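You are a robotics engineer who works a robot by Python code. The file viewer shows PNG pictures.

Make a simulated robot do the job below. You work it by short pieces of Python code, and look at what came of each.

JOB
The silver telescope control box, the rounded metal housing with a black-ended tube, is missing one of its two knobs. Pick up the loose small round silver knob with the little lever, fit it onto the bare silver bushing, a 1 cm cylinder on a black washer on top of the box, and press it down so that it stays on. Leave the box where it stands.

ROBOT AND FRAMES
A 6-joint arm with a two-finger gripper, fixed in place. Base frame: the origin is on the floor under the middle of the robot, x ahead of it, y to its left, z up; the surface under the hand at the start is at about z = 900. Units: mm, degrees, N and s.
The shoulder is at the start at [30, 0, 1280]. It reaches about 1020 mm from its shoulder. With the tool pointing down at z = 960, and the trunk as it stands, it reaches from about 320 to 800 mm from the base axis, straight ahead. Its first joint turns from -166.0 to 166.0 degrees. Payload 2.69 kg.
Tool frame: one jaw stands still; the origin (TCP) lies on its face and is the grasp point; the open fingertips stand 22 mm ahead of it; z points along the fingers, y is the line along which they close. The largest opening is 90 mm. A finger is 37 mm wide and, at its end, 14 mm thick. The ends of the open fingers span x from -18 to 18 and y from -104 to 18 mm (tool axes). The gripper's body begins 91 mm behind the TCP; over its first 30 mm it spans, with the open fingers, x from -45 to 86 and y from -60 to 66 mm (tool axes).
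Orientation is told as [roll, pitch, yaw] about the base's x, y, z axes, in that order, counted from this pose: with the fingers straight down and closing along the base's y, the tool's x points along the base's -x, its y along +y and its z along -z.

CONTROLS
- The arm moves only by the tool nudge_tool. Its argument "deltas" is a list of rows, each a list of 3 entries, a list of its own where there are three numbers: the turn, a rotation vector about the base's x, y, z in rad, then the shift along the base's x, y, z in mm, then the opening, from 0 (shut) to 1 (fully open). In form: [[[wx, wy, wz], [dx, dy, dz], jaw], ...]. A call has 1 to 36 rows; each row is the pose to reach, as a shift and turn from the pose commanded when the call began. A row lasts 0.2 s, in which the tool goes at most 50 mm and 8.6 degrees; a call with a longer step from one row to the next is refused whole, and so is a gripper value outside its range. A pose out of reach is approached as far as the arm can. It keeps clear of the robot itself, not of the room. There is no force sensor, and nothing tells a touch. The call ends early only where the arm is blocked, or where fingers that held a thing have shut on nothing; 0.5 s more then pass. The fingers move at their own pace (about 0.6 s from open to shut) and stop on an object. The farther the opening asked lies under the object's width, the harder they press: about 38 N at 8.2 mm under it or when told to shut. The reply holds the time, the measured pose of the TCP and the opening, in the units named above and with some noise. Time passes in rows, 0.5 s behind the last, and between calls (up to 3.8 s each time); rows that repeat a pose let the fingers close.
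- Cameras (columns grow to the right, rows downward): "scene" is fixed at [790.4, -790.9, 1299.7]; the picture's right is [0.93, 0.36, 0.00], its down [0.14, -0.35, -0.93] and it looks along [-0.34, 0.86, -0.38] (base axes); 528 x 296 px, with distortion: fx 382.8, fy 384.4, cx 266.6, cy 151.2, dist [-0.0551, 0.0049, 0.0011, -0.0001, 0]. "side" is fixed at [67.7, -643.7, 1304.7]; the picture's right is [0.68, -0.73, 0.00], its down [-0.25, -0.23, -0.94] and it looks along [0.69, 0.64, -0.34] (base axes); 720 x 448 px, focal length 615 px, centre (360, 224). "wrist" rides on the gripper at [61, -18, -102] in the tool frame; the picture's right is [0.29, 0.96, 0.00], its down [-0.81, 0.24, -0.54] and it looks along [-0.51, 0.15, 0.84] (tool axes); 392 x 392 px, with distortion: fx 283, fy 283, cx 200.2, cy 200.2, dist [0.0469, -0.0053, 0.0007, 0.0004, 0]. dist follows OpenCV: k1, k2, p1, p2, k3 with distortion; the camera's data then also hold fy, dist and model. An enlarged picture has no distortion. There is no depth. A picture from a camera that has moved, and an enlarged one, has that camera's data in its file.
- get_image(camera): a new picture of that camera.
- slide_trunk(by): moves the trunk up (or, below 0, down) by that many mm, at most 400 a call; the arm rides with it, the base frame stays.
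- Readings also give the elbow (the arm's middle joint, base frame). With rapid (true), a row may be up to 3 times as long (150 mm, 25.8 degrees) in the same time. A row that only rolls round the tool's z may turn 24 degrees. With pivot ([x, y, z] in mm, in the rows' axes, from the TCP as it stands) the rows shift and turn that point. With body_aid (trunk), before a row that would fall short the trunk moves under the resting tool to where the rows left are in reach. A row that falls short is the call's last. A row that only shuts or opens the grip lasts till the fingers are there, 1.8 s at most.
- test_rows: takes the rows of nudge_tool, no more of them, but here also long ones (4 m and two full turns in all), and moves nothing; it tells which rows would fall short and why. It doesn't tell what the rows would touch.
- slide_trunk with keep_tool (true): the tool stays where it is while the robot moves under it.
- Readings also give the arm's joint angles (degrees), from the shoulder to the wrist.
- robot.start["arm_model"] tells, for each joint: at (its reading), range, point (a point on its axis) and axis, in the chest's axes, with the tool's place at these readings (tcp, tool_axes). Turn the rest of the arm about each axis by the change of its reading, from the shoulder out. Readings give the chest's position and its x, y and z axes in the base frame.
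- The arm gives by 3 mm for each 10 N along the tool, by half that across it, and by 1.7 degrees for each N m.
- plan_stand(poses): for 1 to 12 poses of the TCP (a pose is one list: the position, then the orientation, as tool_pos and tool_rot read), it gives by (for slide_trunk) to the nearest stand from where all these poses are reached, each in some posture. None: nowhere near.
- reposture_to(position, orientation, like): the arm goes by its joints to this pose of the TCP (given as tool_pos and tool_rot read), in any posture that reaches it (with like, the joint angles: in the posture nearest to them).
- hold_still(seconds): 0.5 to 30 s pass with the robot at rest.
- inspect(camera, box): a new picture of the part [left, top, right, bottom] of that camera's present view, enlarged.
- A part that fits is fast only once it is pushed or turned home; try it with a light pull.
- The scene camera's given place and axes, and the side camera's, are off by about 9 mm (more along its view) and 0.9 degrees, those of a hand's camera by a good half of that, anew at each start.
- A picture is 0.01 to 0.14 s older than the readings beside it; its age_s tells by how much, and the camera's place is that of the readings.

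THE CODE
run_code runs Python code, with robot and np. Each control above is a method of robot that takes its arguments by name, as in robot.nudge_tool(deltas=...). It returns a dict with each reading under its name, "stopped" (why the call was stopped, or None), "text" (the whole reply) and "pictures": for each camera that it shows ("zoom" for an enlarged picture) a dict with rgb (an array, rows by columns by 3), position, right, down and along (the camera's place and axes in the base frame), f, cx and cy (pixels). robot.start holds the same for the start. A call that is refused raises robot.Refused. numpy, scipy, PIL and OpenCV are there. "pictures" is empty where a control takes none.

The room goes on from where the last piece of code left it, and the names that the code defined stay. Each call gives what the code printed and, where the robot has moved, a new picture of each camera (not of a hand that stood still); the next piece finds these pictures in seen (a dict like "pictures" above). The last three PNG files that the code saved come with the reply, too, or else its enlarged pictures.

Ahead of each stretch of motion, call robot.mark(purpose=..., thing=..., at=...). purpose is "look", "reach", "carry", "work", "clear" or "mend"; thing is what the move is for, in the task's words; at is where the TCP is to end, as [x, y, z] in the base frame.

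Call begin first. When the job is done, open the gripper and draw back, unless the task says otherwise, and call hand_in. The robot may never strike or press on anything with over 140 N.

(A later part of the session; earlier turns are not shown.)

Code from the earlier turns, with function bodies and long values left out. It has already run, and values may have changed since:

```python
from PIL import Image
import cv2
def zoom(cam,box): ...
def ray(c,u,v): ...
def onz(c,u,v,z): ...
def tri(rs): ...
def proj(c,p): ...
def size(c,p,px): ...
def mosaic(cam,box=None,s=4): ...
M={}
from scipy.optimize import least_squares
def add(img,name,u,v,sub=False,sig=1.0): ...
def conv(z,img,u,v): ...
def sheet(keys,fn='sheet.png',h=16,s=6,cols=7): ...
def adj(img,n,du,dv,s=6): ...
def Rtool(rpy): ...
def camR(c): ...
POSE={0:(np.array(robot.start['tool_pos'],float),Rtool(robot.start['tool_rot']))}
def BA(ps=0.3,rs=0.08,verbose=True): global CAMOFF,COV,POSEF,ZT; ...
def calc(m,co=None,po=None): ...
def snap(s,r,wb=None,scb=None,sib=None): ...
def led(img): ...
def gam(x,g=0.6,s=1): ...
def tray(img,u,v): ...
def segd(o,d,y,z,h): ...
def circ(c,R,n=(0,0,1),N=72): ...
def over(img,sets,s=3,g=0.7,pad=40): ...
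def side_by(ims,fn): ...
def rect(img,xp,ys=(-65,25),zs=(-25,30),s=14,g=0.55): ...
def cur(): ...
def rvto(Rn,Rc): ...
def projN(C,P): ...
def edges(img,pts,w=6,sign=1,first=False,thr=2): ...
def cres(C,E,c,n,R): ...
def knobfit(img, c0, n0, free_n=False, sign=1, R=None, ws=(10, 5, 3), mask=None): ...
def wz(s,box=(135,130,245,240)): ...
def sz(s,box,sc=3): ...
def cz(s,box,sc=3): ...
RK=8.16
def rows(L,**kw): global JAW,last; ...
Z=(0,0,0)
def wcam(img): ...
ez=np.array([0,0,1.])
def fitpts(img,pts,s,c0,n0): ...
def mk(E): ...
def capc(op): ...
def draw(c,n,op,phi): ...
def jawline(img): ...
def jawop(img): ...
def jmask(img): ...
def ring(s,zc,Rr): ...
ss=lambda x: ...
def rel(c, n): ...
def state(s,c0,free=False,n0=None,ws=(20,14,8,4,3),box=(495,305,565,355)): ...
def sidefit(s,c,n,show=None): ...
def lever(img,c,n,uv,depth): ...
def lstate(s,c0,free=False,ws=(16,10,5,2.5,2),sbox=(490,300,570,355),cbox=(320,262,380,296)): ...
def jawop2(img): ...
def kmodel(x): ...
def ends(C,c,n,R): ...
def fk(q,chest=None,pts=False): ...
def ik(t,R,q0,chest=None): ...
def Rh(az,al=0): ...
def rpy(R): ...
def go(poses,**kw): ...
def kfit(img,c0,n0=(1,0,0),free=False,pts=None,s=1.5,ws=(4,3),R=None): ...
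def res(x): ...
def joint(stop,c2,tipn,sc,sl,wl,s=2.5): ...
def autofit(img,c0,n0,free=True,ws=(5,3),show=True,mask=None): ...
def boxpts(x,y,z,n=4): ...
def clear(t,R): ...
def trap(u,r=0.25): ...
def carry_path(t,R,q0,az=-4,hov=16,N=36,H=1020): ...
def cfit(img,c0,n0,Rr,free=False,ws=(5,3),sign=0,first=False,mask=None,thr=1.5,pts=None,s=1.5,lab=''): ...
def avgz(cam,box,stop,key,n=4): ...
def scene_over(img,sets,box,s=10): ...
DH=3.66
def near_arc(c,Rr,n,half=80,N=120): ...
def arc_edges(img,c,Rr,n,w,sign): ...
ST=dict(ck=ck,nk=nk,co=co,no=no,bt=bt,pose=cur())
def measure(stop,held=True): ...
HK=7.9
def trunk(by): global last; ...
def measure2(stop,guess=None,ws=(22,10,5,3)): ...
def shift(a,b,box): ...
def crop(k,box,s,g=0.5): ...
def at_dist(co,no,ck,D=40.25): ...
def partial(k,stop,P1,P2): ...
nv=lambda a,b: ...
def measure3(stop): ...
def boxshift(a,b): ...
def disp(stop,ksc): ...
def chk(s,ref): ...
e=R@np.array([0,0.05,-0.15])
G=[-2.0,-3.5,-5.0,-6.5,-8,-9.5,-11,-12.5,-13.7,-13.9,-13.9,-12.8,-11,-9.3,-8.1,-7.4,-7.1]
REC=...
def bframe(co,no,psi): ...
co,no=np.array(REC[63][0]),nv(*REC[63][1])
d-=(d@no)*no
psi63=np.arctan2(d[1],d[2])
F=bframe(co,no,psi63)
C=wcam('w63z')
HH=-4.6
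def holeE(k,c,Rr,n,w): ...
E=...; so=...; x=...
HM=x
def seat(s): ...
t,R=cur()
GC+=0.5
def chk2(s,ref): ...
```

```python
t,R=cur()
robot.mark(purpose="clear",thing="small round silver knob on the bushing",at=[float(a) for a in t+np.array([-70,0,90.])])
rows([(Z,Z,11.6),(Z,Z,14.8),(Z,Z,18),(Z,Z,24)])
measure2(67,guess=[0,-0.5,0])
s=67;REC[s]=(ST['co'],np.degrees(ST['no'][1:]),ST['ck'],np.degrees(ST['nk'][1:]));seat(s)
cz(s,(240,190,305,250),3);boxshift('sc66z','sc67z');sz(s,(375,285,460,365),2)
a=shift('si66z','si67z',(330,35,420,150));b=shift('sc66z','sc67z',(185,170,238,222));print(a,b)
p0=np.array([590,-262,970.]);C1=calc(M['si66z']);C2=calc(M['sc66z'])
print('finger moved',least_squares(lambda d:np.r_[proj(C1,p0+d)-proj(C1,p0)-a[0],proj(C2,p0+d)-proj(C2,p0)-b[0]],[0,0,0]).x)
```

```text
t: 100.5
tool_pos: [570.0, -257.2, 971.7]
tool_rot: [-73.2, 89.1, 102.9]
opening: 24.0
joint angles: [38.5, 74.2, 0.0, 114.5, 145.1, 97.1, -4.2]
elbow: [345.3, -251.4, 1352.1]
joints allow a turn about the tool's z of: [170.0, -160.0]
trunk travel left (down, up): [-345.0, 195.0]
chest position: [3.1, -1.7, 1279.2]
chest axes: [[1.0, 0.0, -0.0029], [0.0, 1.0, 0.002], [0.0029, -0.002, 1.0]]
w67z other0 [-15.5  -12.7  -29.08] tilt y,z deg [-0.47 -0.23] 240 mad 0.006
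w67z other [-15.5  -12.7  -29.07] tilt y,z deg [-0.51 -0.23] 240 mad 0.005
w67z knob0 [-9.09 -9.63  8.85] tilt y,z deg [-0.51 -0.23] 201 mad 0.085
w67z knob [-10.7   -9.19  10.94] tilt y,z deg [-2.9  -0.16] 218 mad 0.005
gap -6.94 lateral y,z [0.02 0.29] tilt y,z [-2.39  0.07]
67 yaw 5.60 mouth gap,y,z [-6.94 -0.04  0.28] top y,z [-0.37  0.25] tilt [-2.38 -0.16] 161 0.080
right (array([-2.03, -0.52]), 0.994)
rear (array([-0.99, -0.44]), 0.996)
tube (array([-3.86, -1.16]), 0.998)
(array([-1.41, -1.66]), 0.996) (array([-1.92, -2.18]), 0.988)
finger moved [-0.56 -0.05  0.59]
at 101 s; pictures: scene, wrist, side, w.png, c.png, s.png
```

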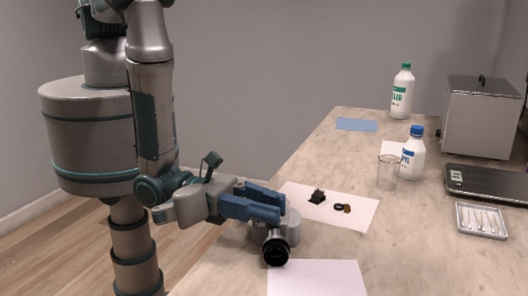

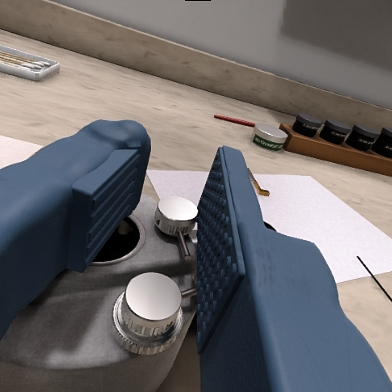

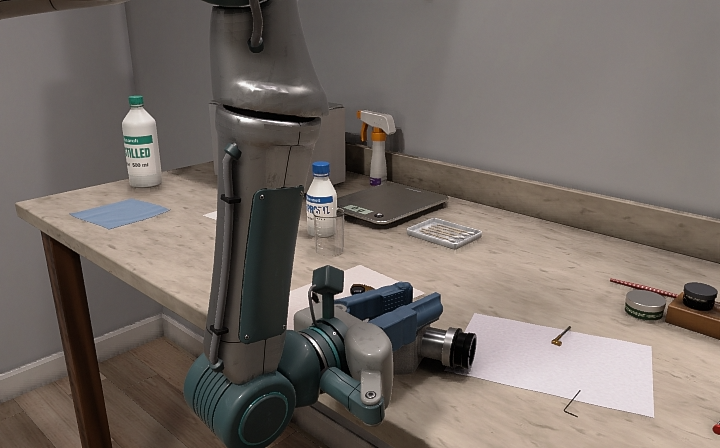

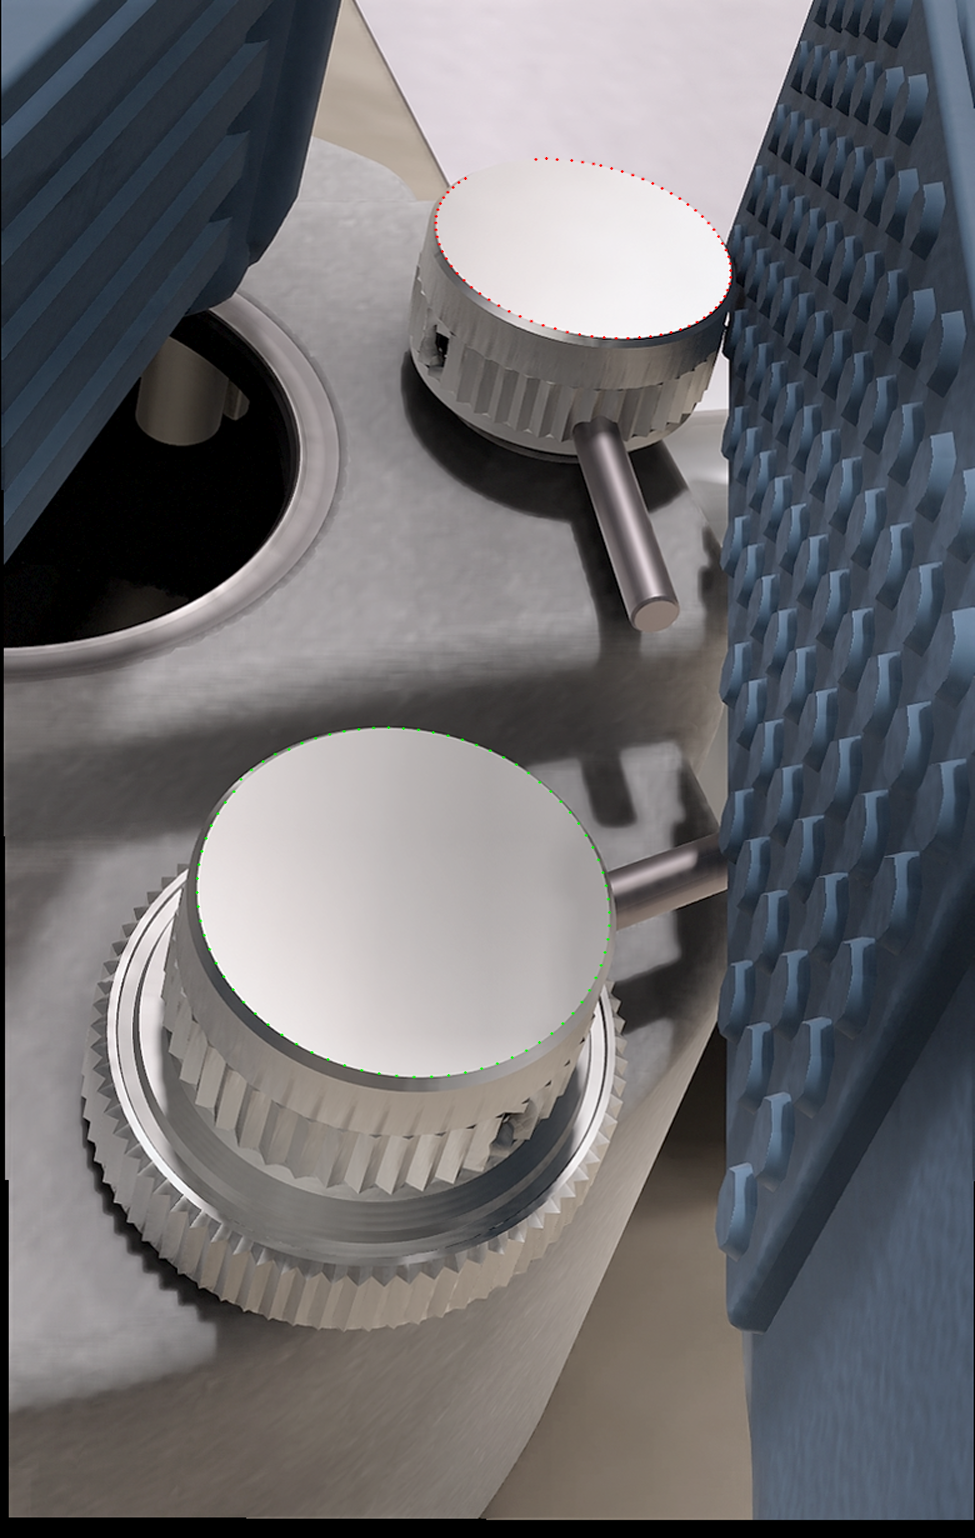

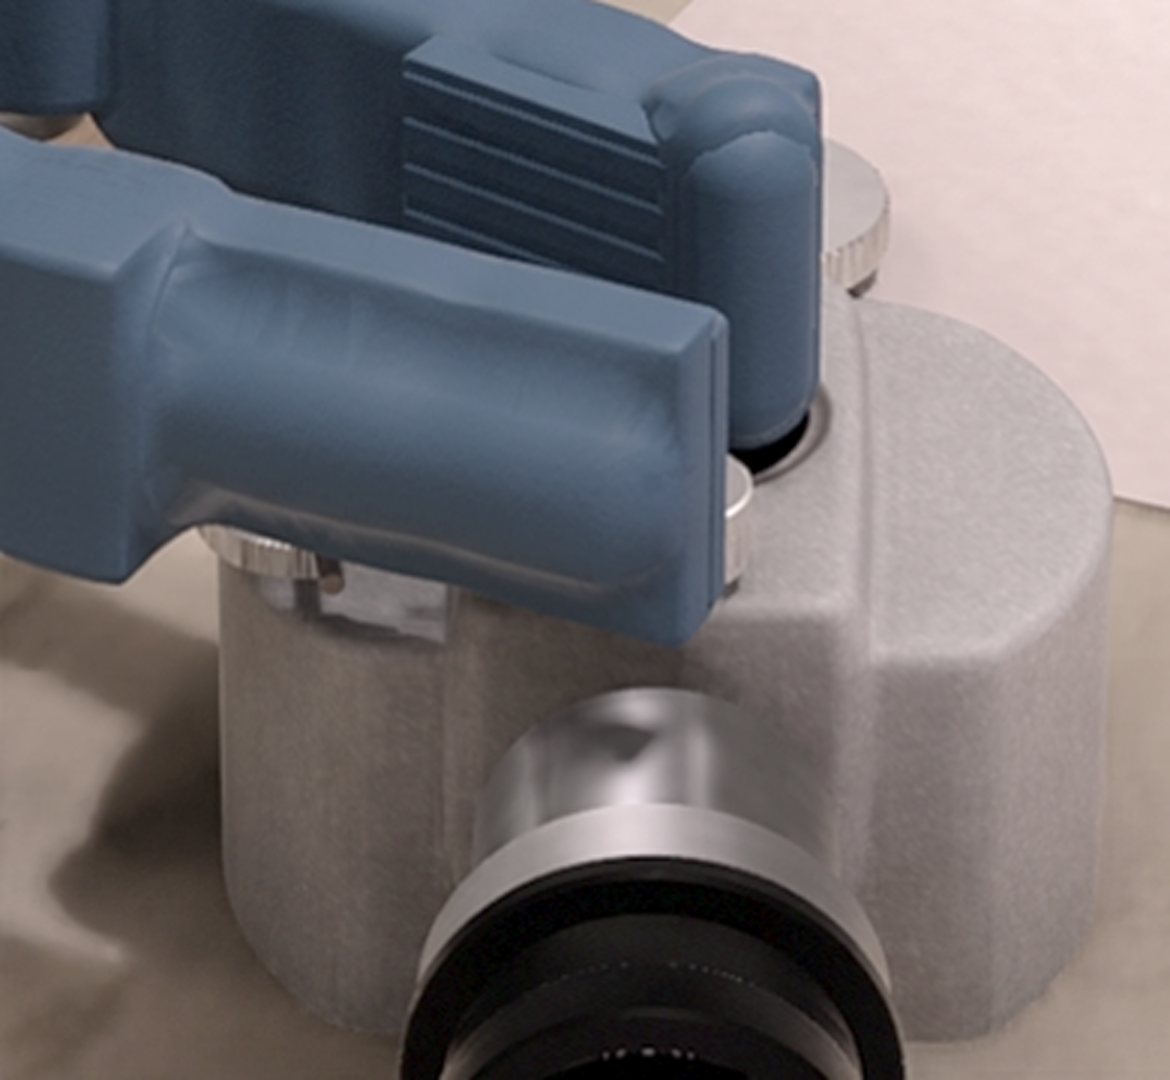

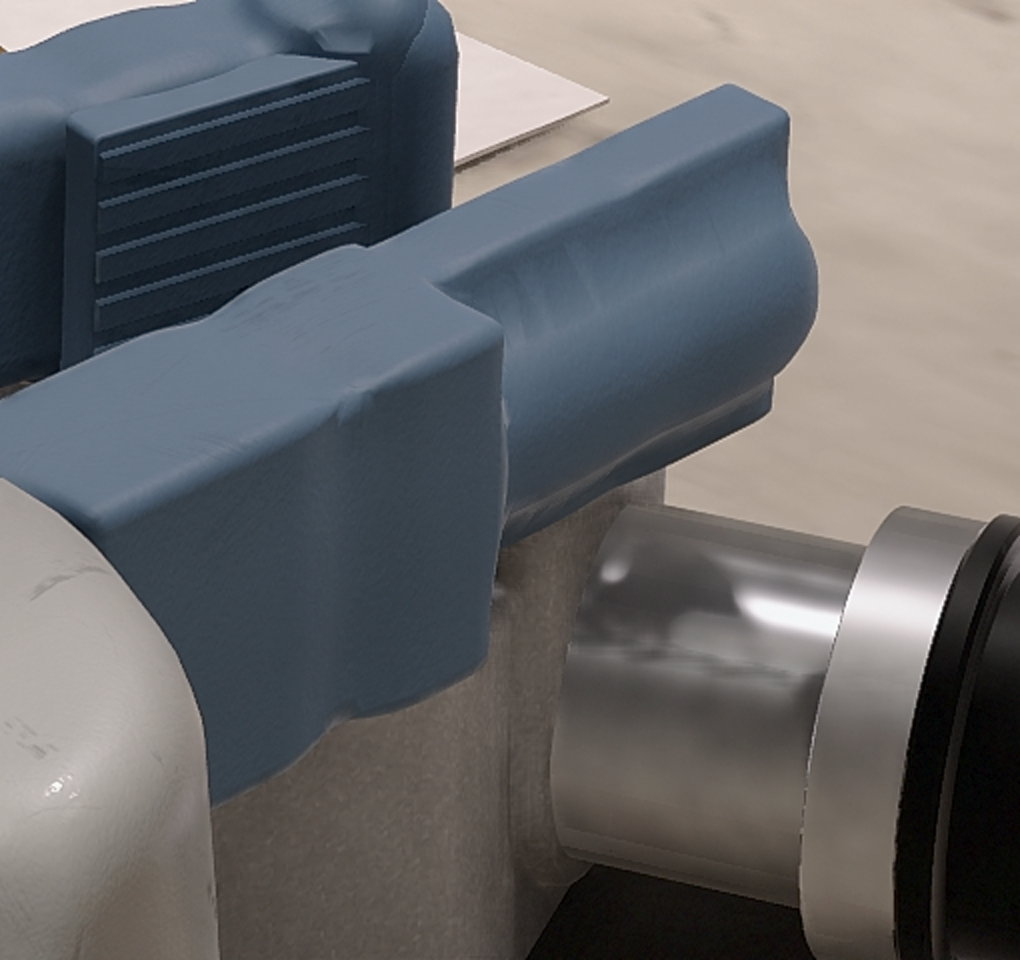

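```python
t,R=cur();yv=R[:,1]*[1,1,0];bk=-R[:,2]*[1,1,0]
L=[(Z,y*yv+h*ez+b*bk,op) for y,h,b,op in [(0.9,-0.3,0,24),(2.2,-0.3,0,28),(3.2,0.2,0,32),(3.6,2.5,0,36),(3.6,8,0,40),(3.6,17,3,44),(3.6,30,11,48),(3.6,45,24,52),(3.6,59,39,56),(3.6,69,52,60),(3.6,74,58.5,60),(3.6,75,60,60)]]
robot.mark(purpose="clear",thing="small round silver knob on the bushing",at=[float(a) for a in t+L[-1][1]])
rows(L)
POSE[68]=cur();t1,R1=cur();mv=lambda p:R1.T@(t+R@p-t1)
m=mosaic('wrist',[110,210,200,320],6);m['stop']=68;M['w68z']=m;Image.fromarray(gam(m['rgb'],.7,2)).save('w.png')
co,no=cfit('w68z',mv(ST['co']),ST['no'],RK,False,sign=-1,ws=(20,8),thr=8);co,no=cfit('w68z',co,no,RK,True,sign=-1,ws=(4,2),thr=8,lab='other')
ck,nk=cfit('w68z',mv(ST['ck'])+co-mv(ST['co']),no,RK,False,sign=-1,ws=(8,4),thr=6);ck,nk=cfit('w68z',ck,nk,RK,True,sign=-1,ws=(4,2),thr=4,lab='knob')
print('tilt',np.degrees(nk-no)[1:],'height',at_dist(co,no,ck))
cz(68,(240,190,305,250),3);sz(68,(355,295,445,375),2);boxshift('sc67z','sc68z')
```

```text
t: 103.3
tool_pos: [510.9, -255.1, 1048.4]
tool_rot: [-97.4, 88.9, 78.6]
opening: 59.8
joint angles: [44.4, 63.8, 0.0, 128.9, 138.9, 99.9, -7.4]
elbow: [302.7, -266.0, 1423.1]
joints allow a turn about the tool's z of: [180.0, -160.0]
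trunk travel left (down, up): [-345.0, 195.0]
chest position: [4.4, -3.2, 1278.9]
chest axes: [[1.0, 0.0, -0.0025], [0.0, 1.0, 0.0019], [0.0025, -0.0019, 1.0]]
w68z  [-91.14 -13.36  29.6 ] tilt y,z deg [-0.51 -0.23] 240 mad 0.015
w68z other [-90.82 -13.38  29.35] tilt y,z deg [-0.59  0.08] 240 mad 0.011
w68z  [-85.89  -9.51  68.9 ] tilt y,z deg [-0.59  0.08] 240 mad 0.027
w68z knob [-86.43  -9.47  69.49] tilt y,z deg [-0.33 -0.36] 240 mad 0.002
tilt [ 0.27 -0.44] height 4.477989208863821
right (array([-0.4 , -0.18]), 0.99)
rear (array([ 0.13, -0.05]), 0.992)
tube (array([-0.01, -0.02]), 0.999)
at 103 s; pictures: scene, wrist, side, w.png, c.png, s.png
```

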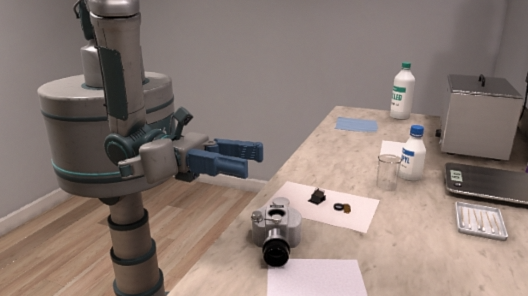

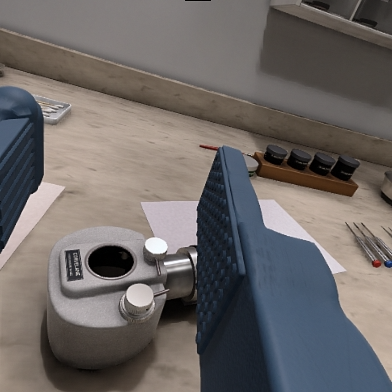

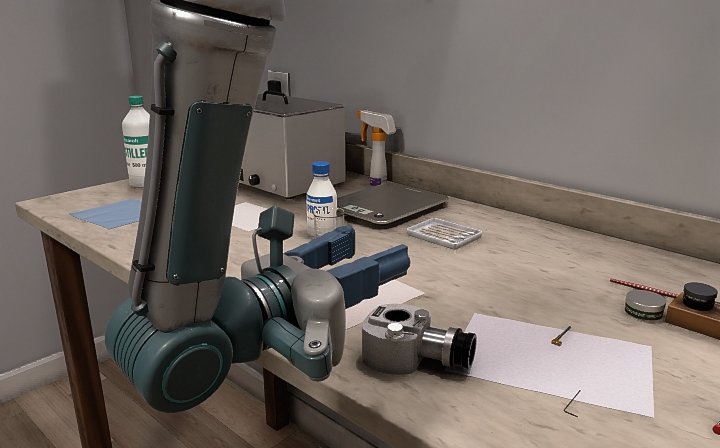

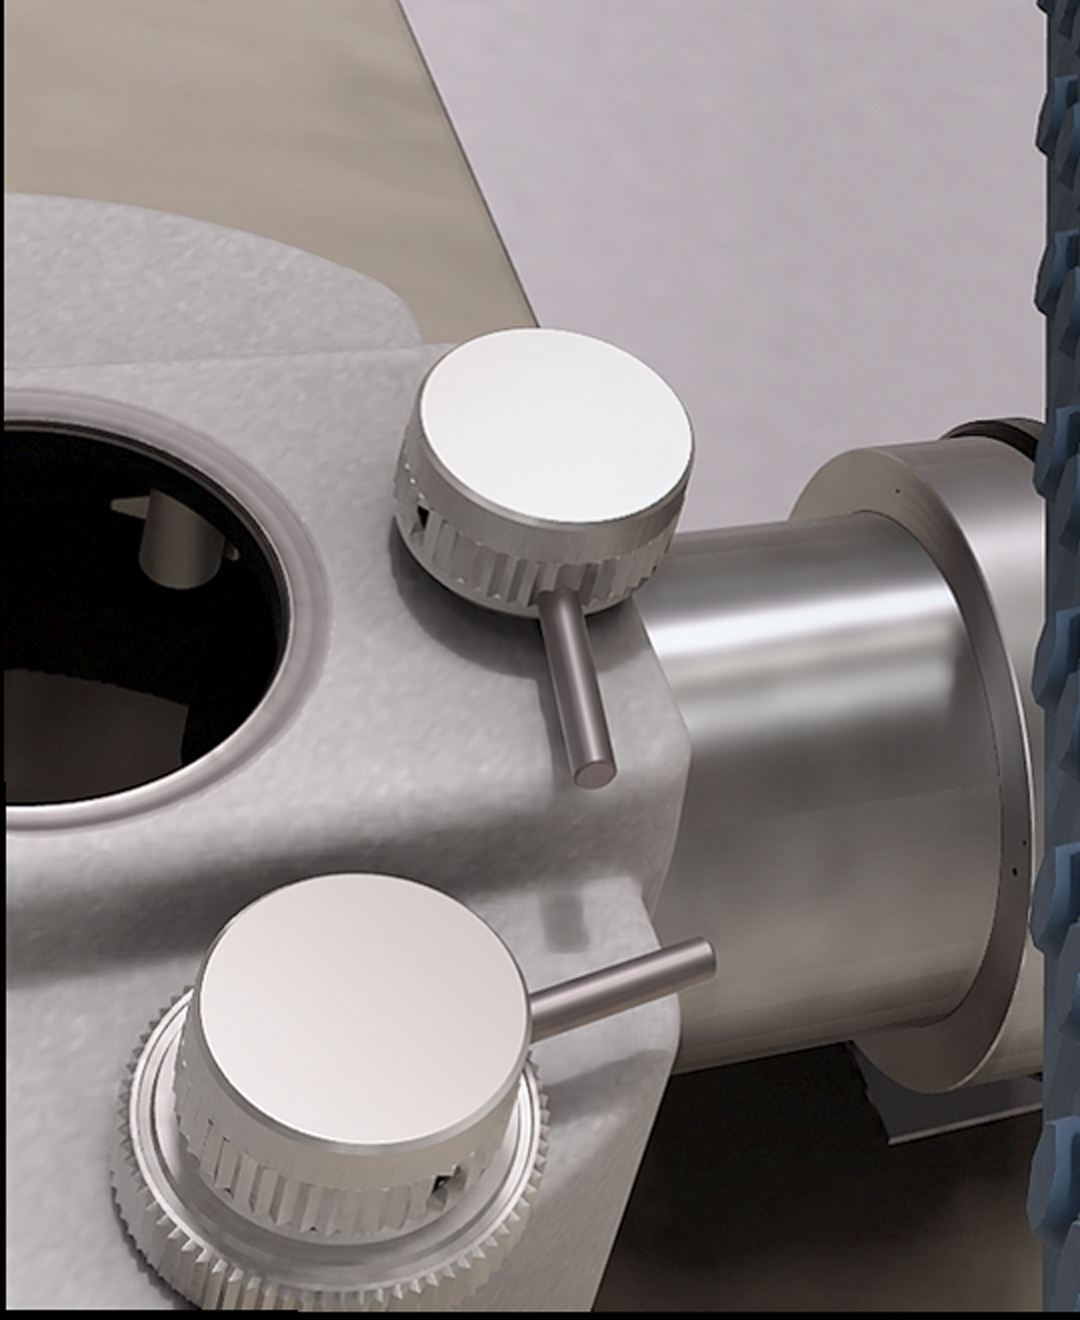

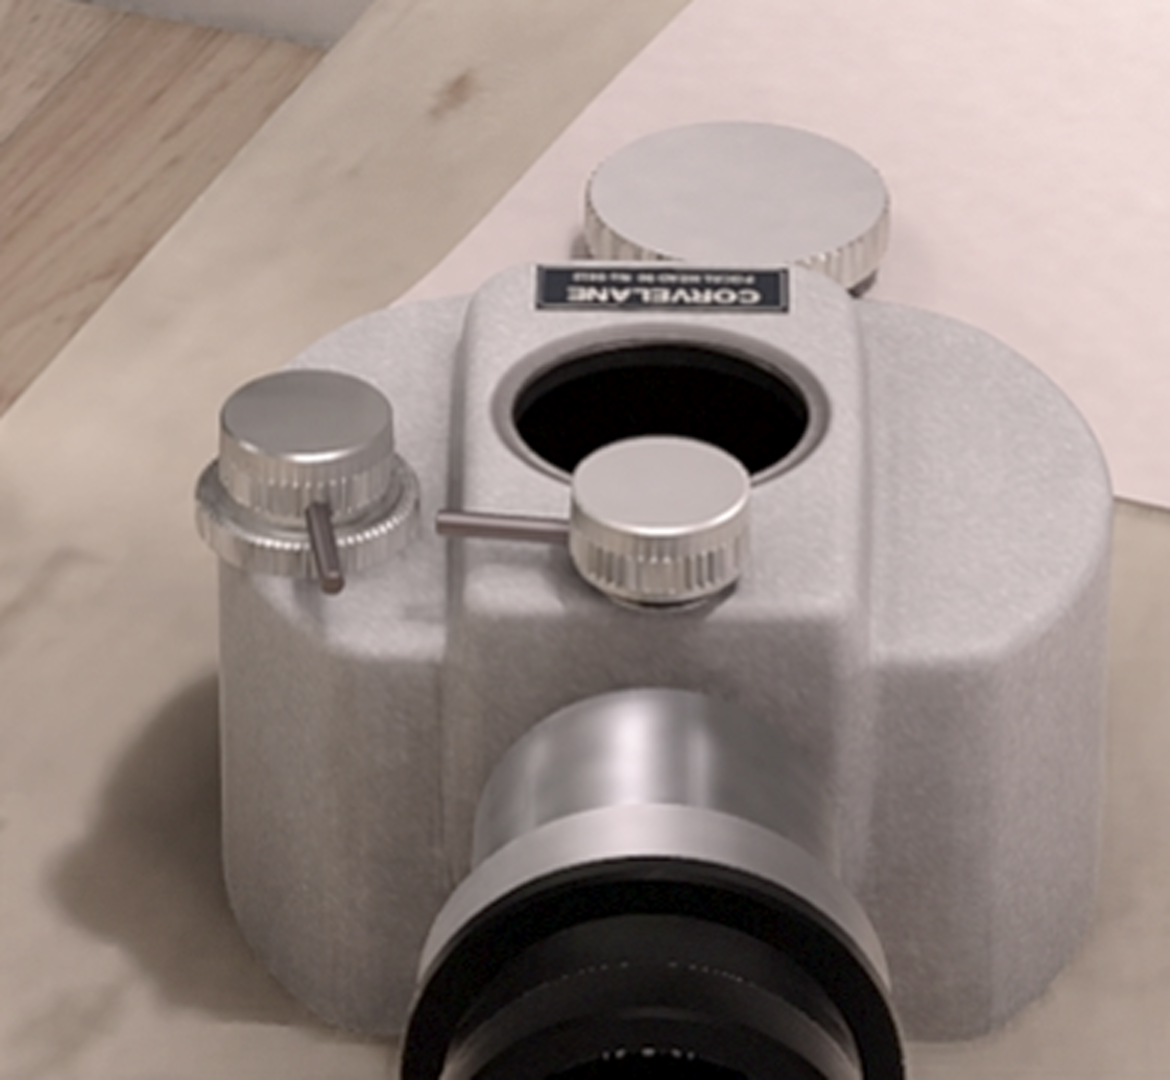

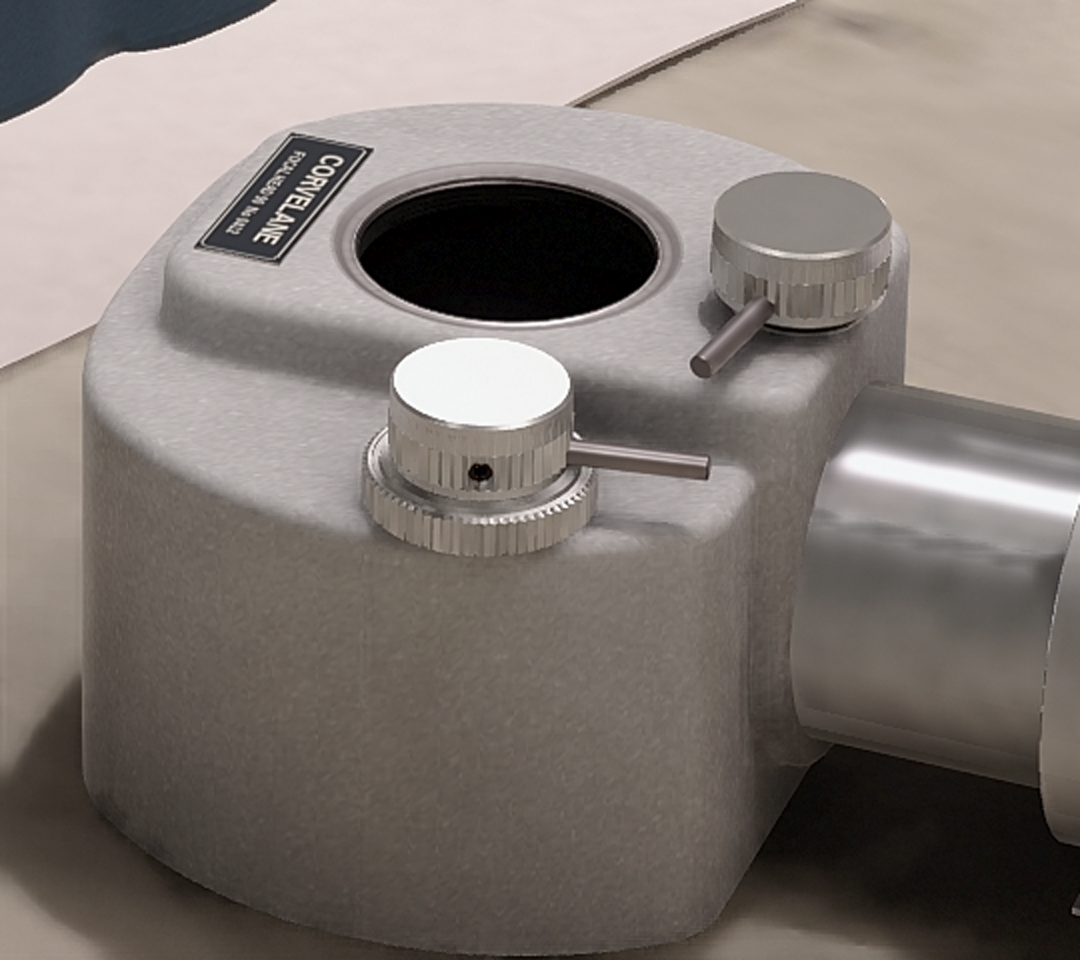

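```python
m=mosaic('scene',[245,195,310,272],6);m['stop']=68;M['scE']=m;print(M['scB']['rgb'].shape,m['rgb'].shape,M['scB']['f'],m['f'])
if abs(M['scB']['f']-m['f'])<1:
    for n,bx in dict(label=(145,55,240,80),other=(35,90,115,170),tube=(120,240,260,320)).items():
        s_,cc=shift('scB','scE',bx);print(n,s_/3.55,'mm',cc)
out=[]
for c_ in ('side','scene'):
    a=robot.start['pictures'][c_]['rgb'];b=robot.get_image(camera=c_)['pictures'][c_]['rgb'];im=np.hstack([a,b]);out.append(cv2.resize(im,(1440,int(im.shape[0]*1440/im.shape[1]))))
Image.fromarray(np.vstack(out)).save('a.png')
```

```text
(462, 390, 3) (462, 390, 3) 2296.8 2296.8
label [-0.35  0.03] mm 0.983
other [-0.76 -0.15] mm 0.494
tube [-1.65  0.02] mm 0.916
at 103 s; pictures: a.png
```

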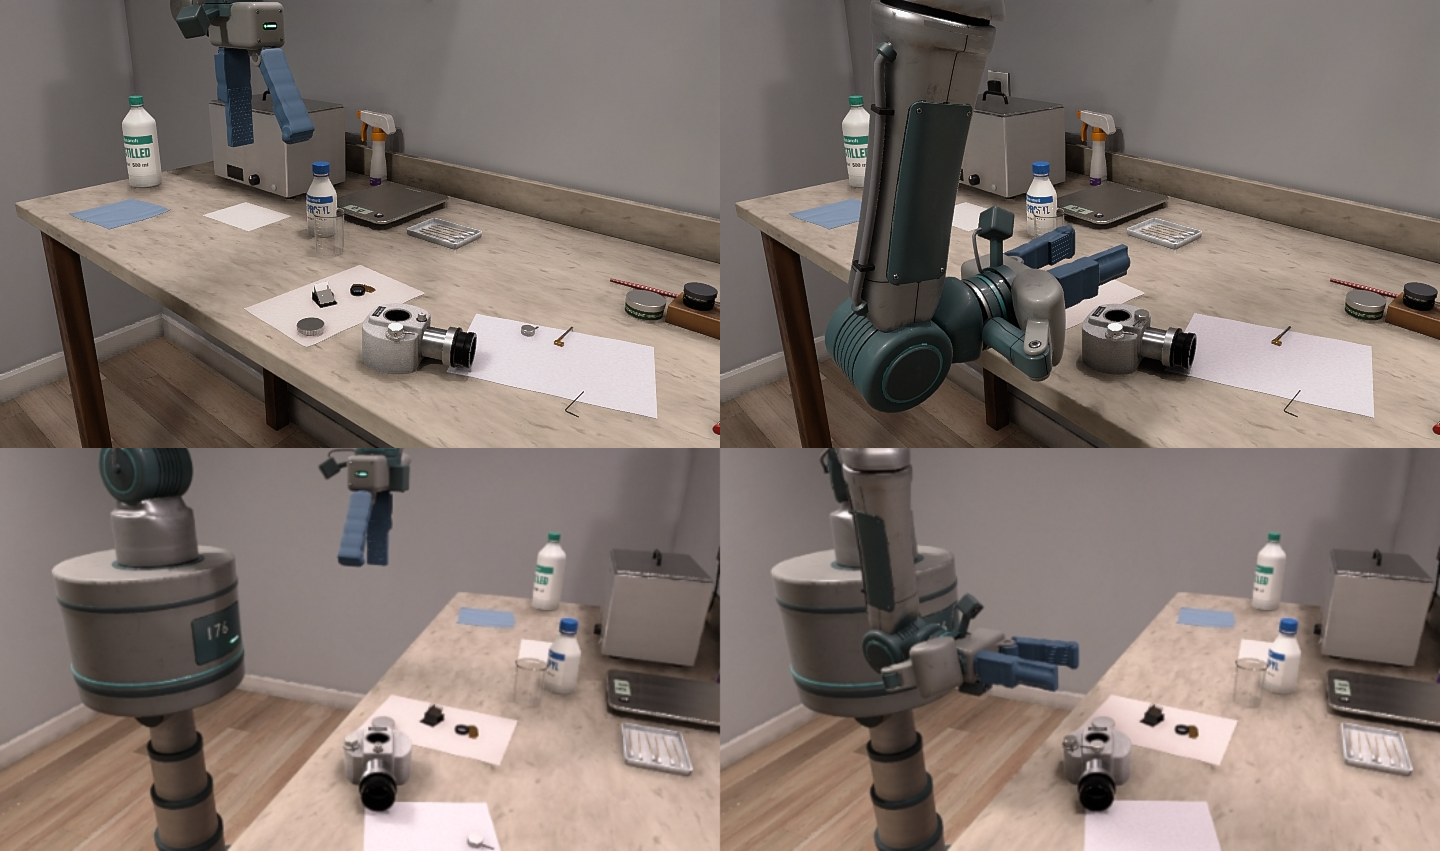

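Request:
hand_in()

```text
Handed in.
```

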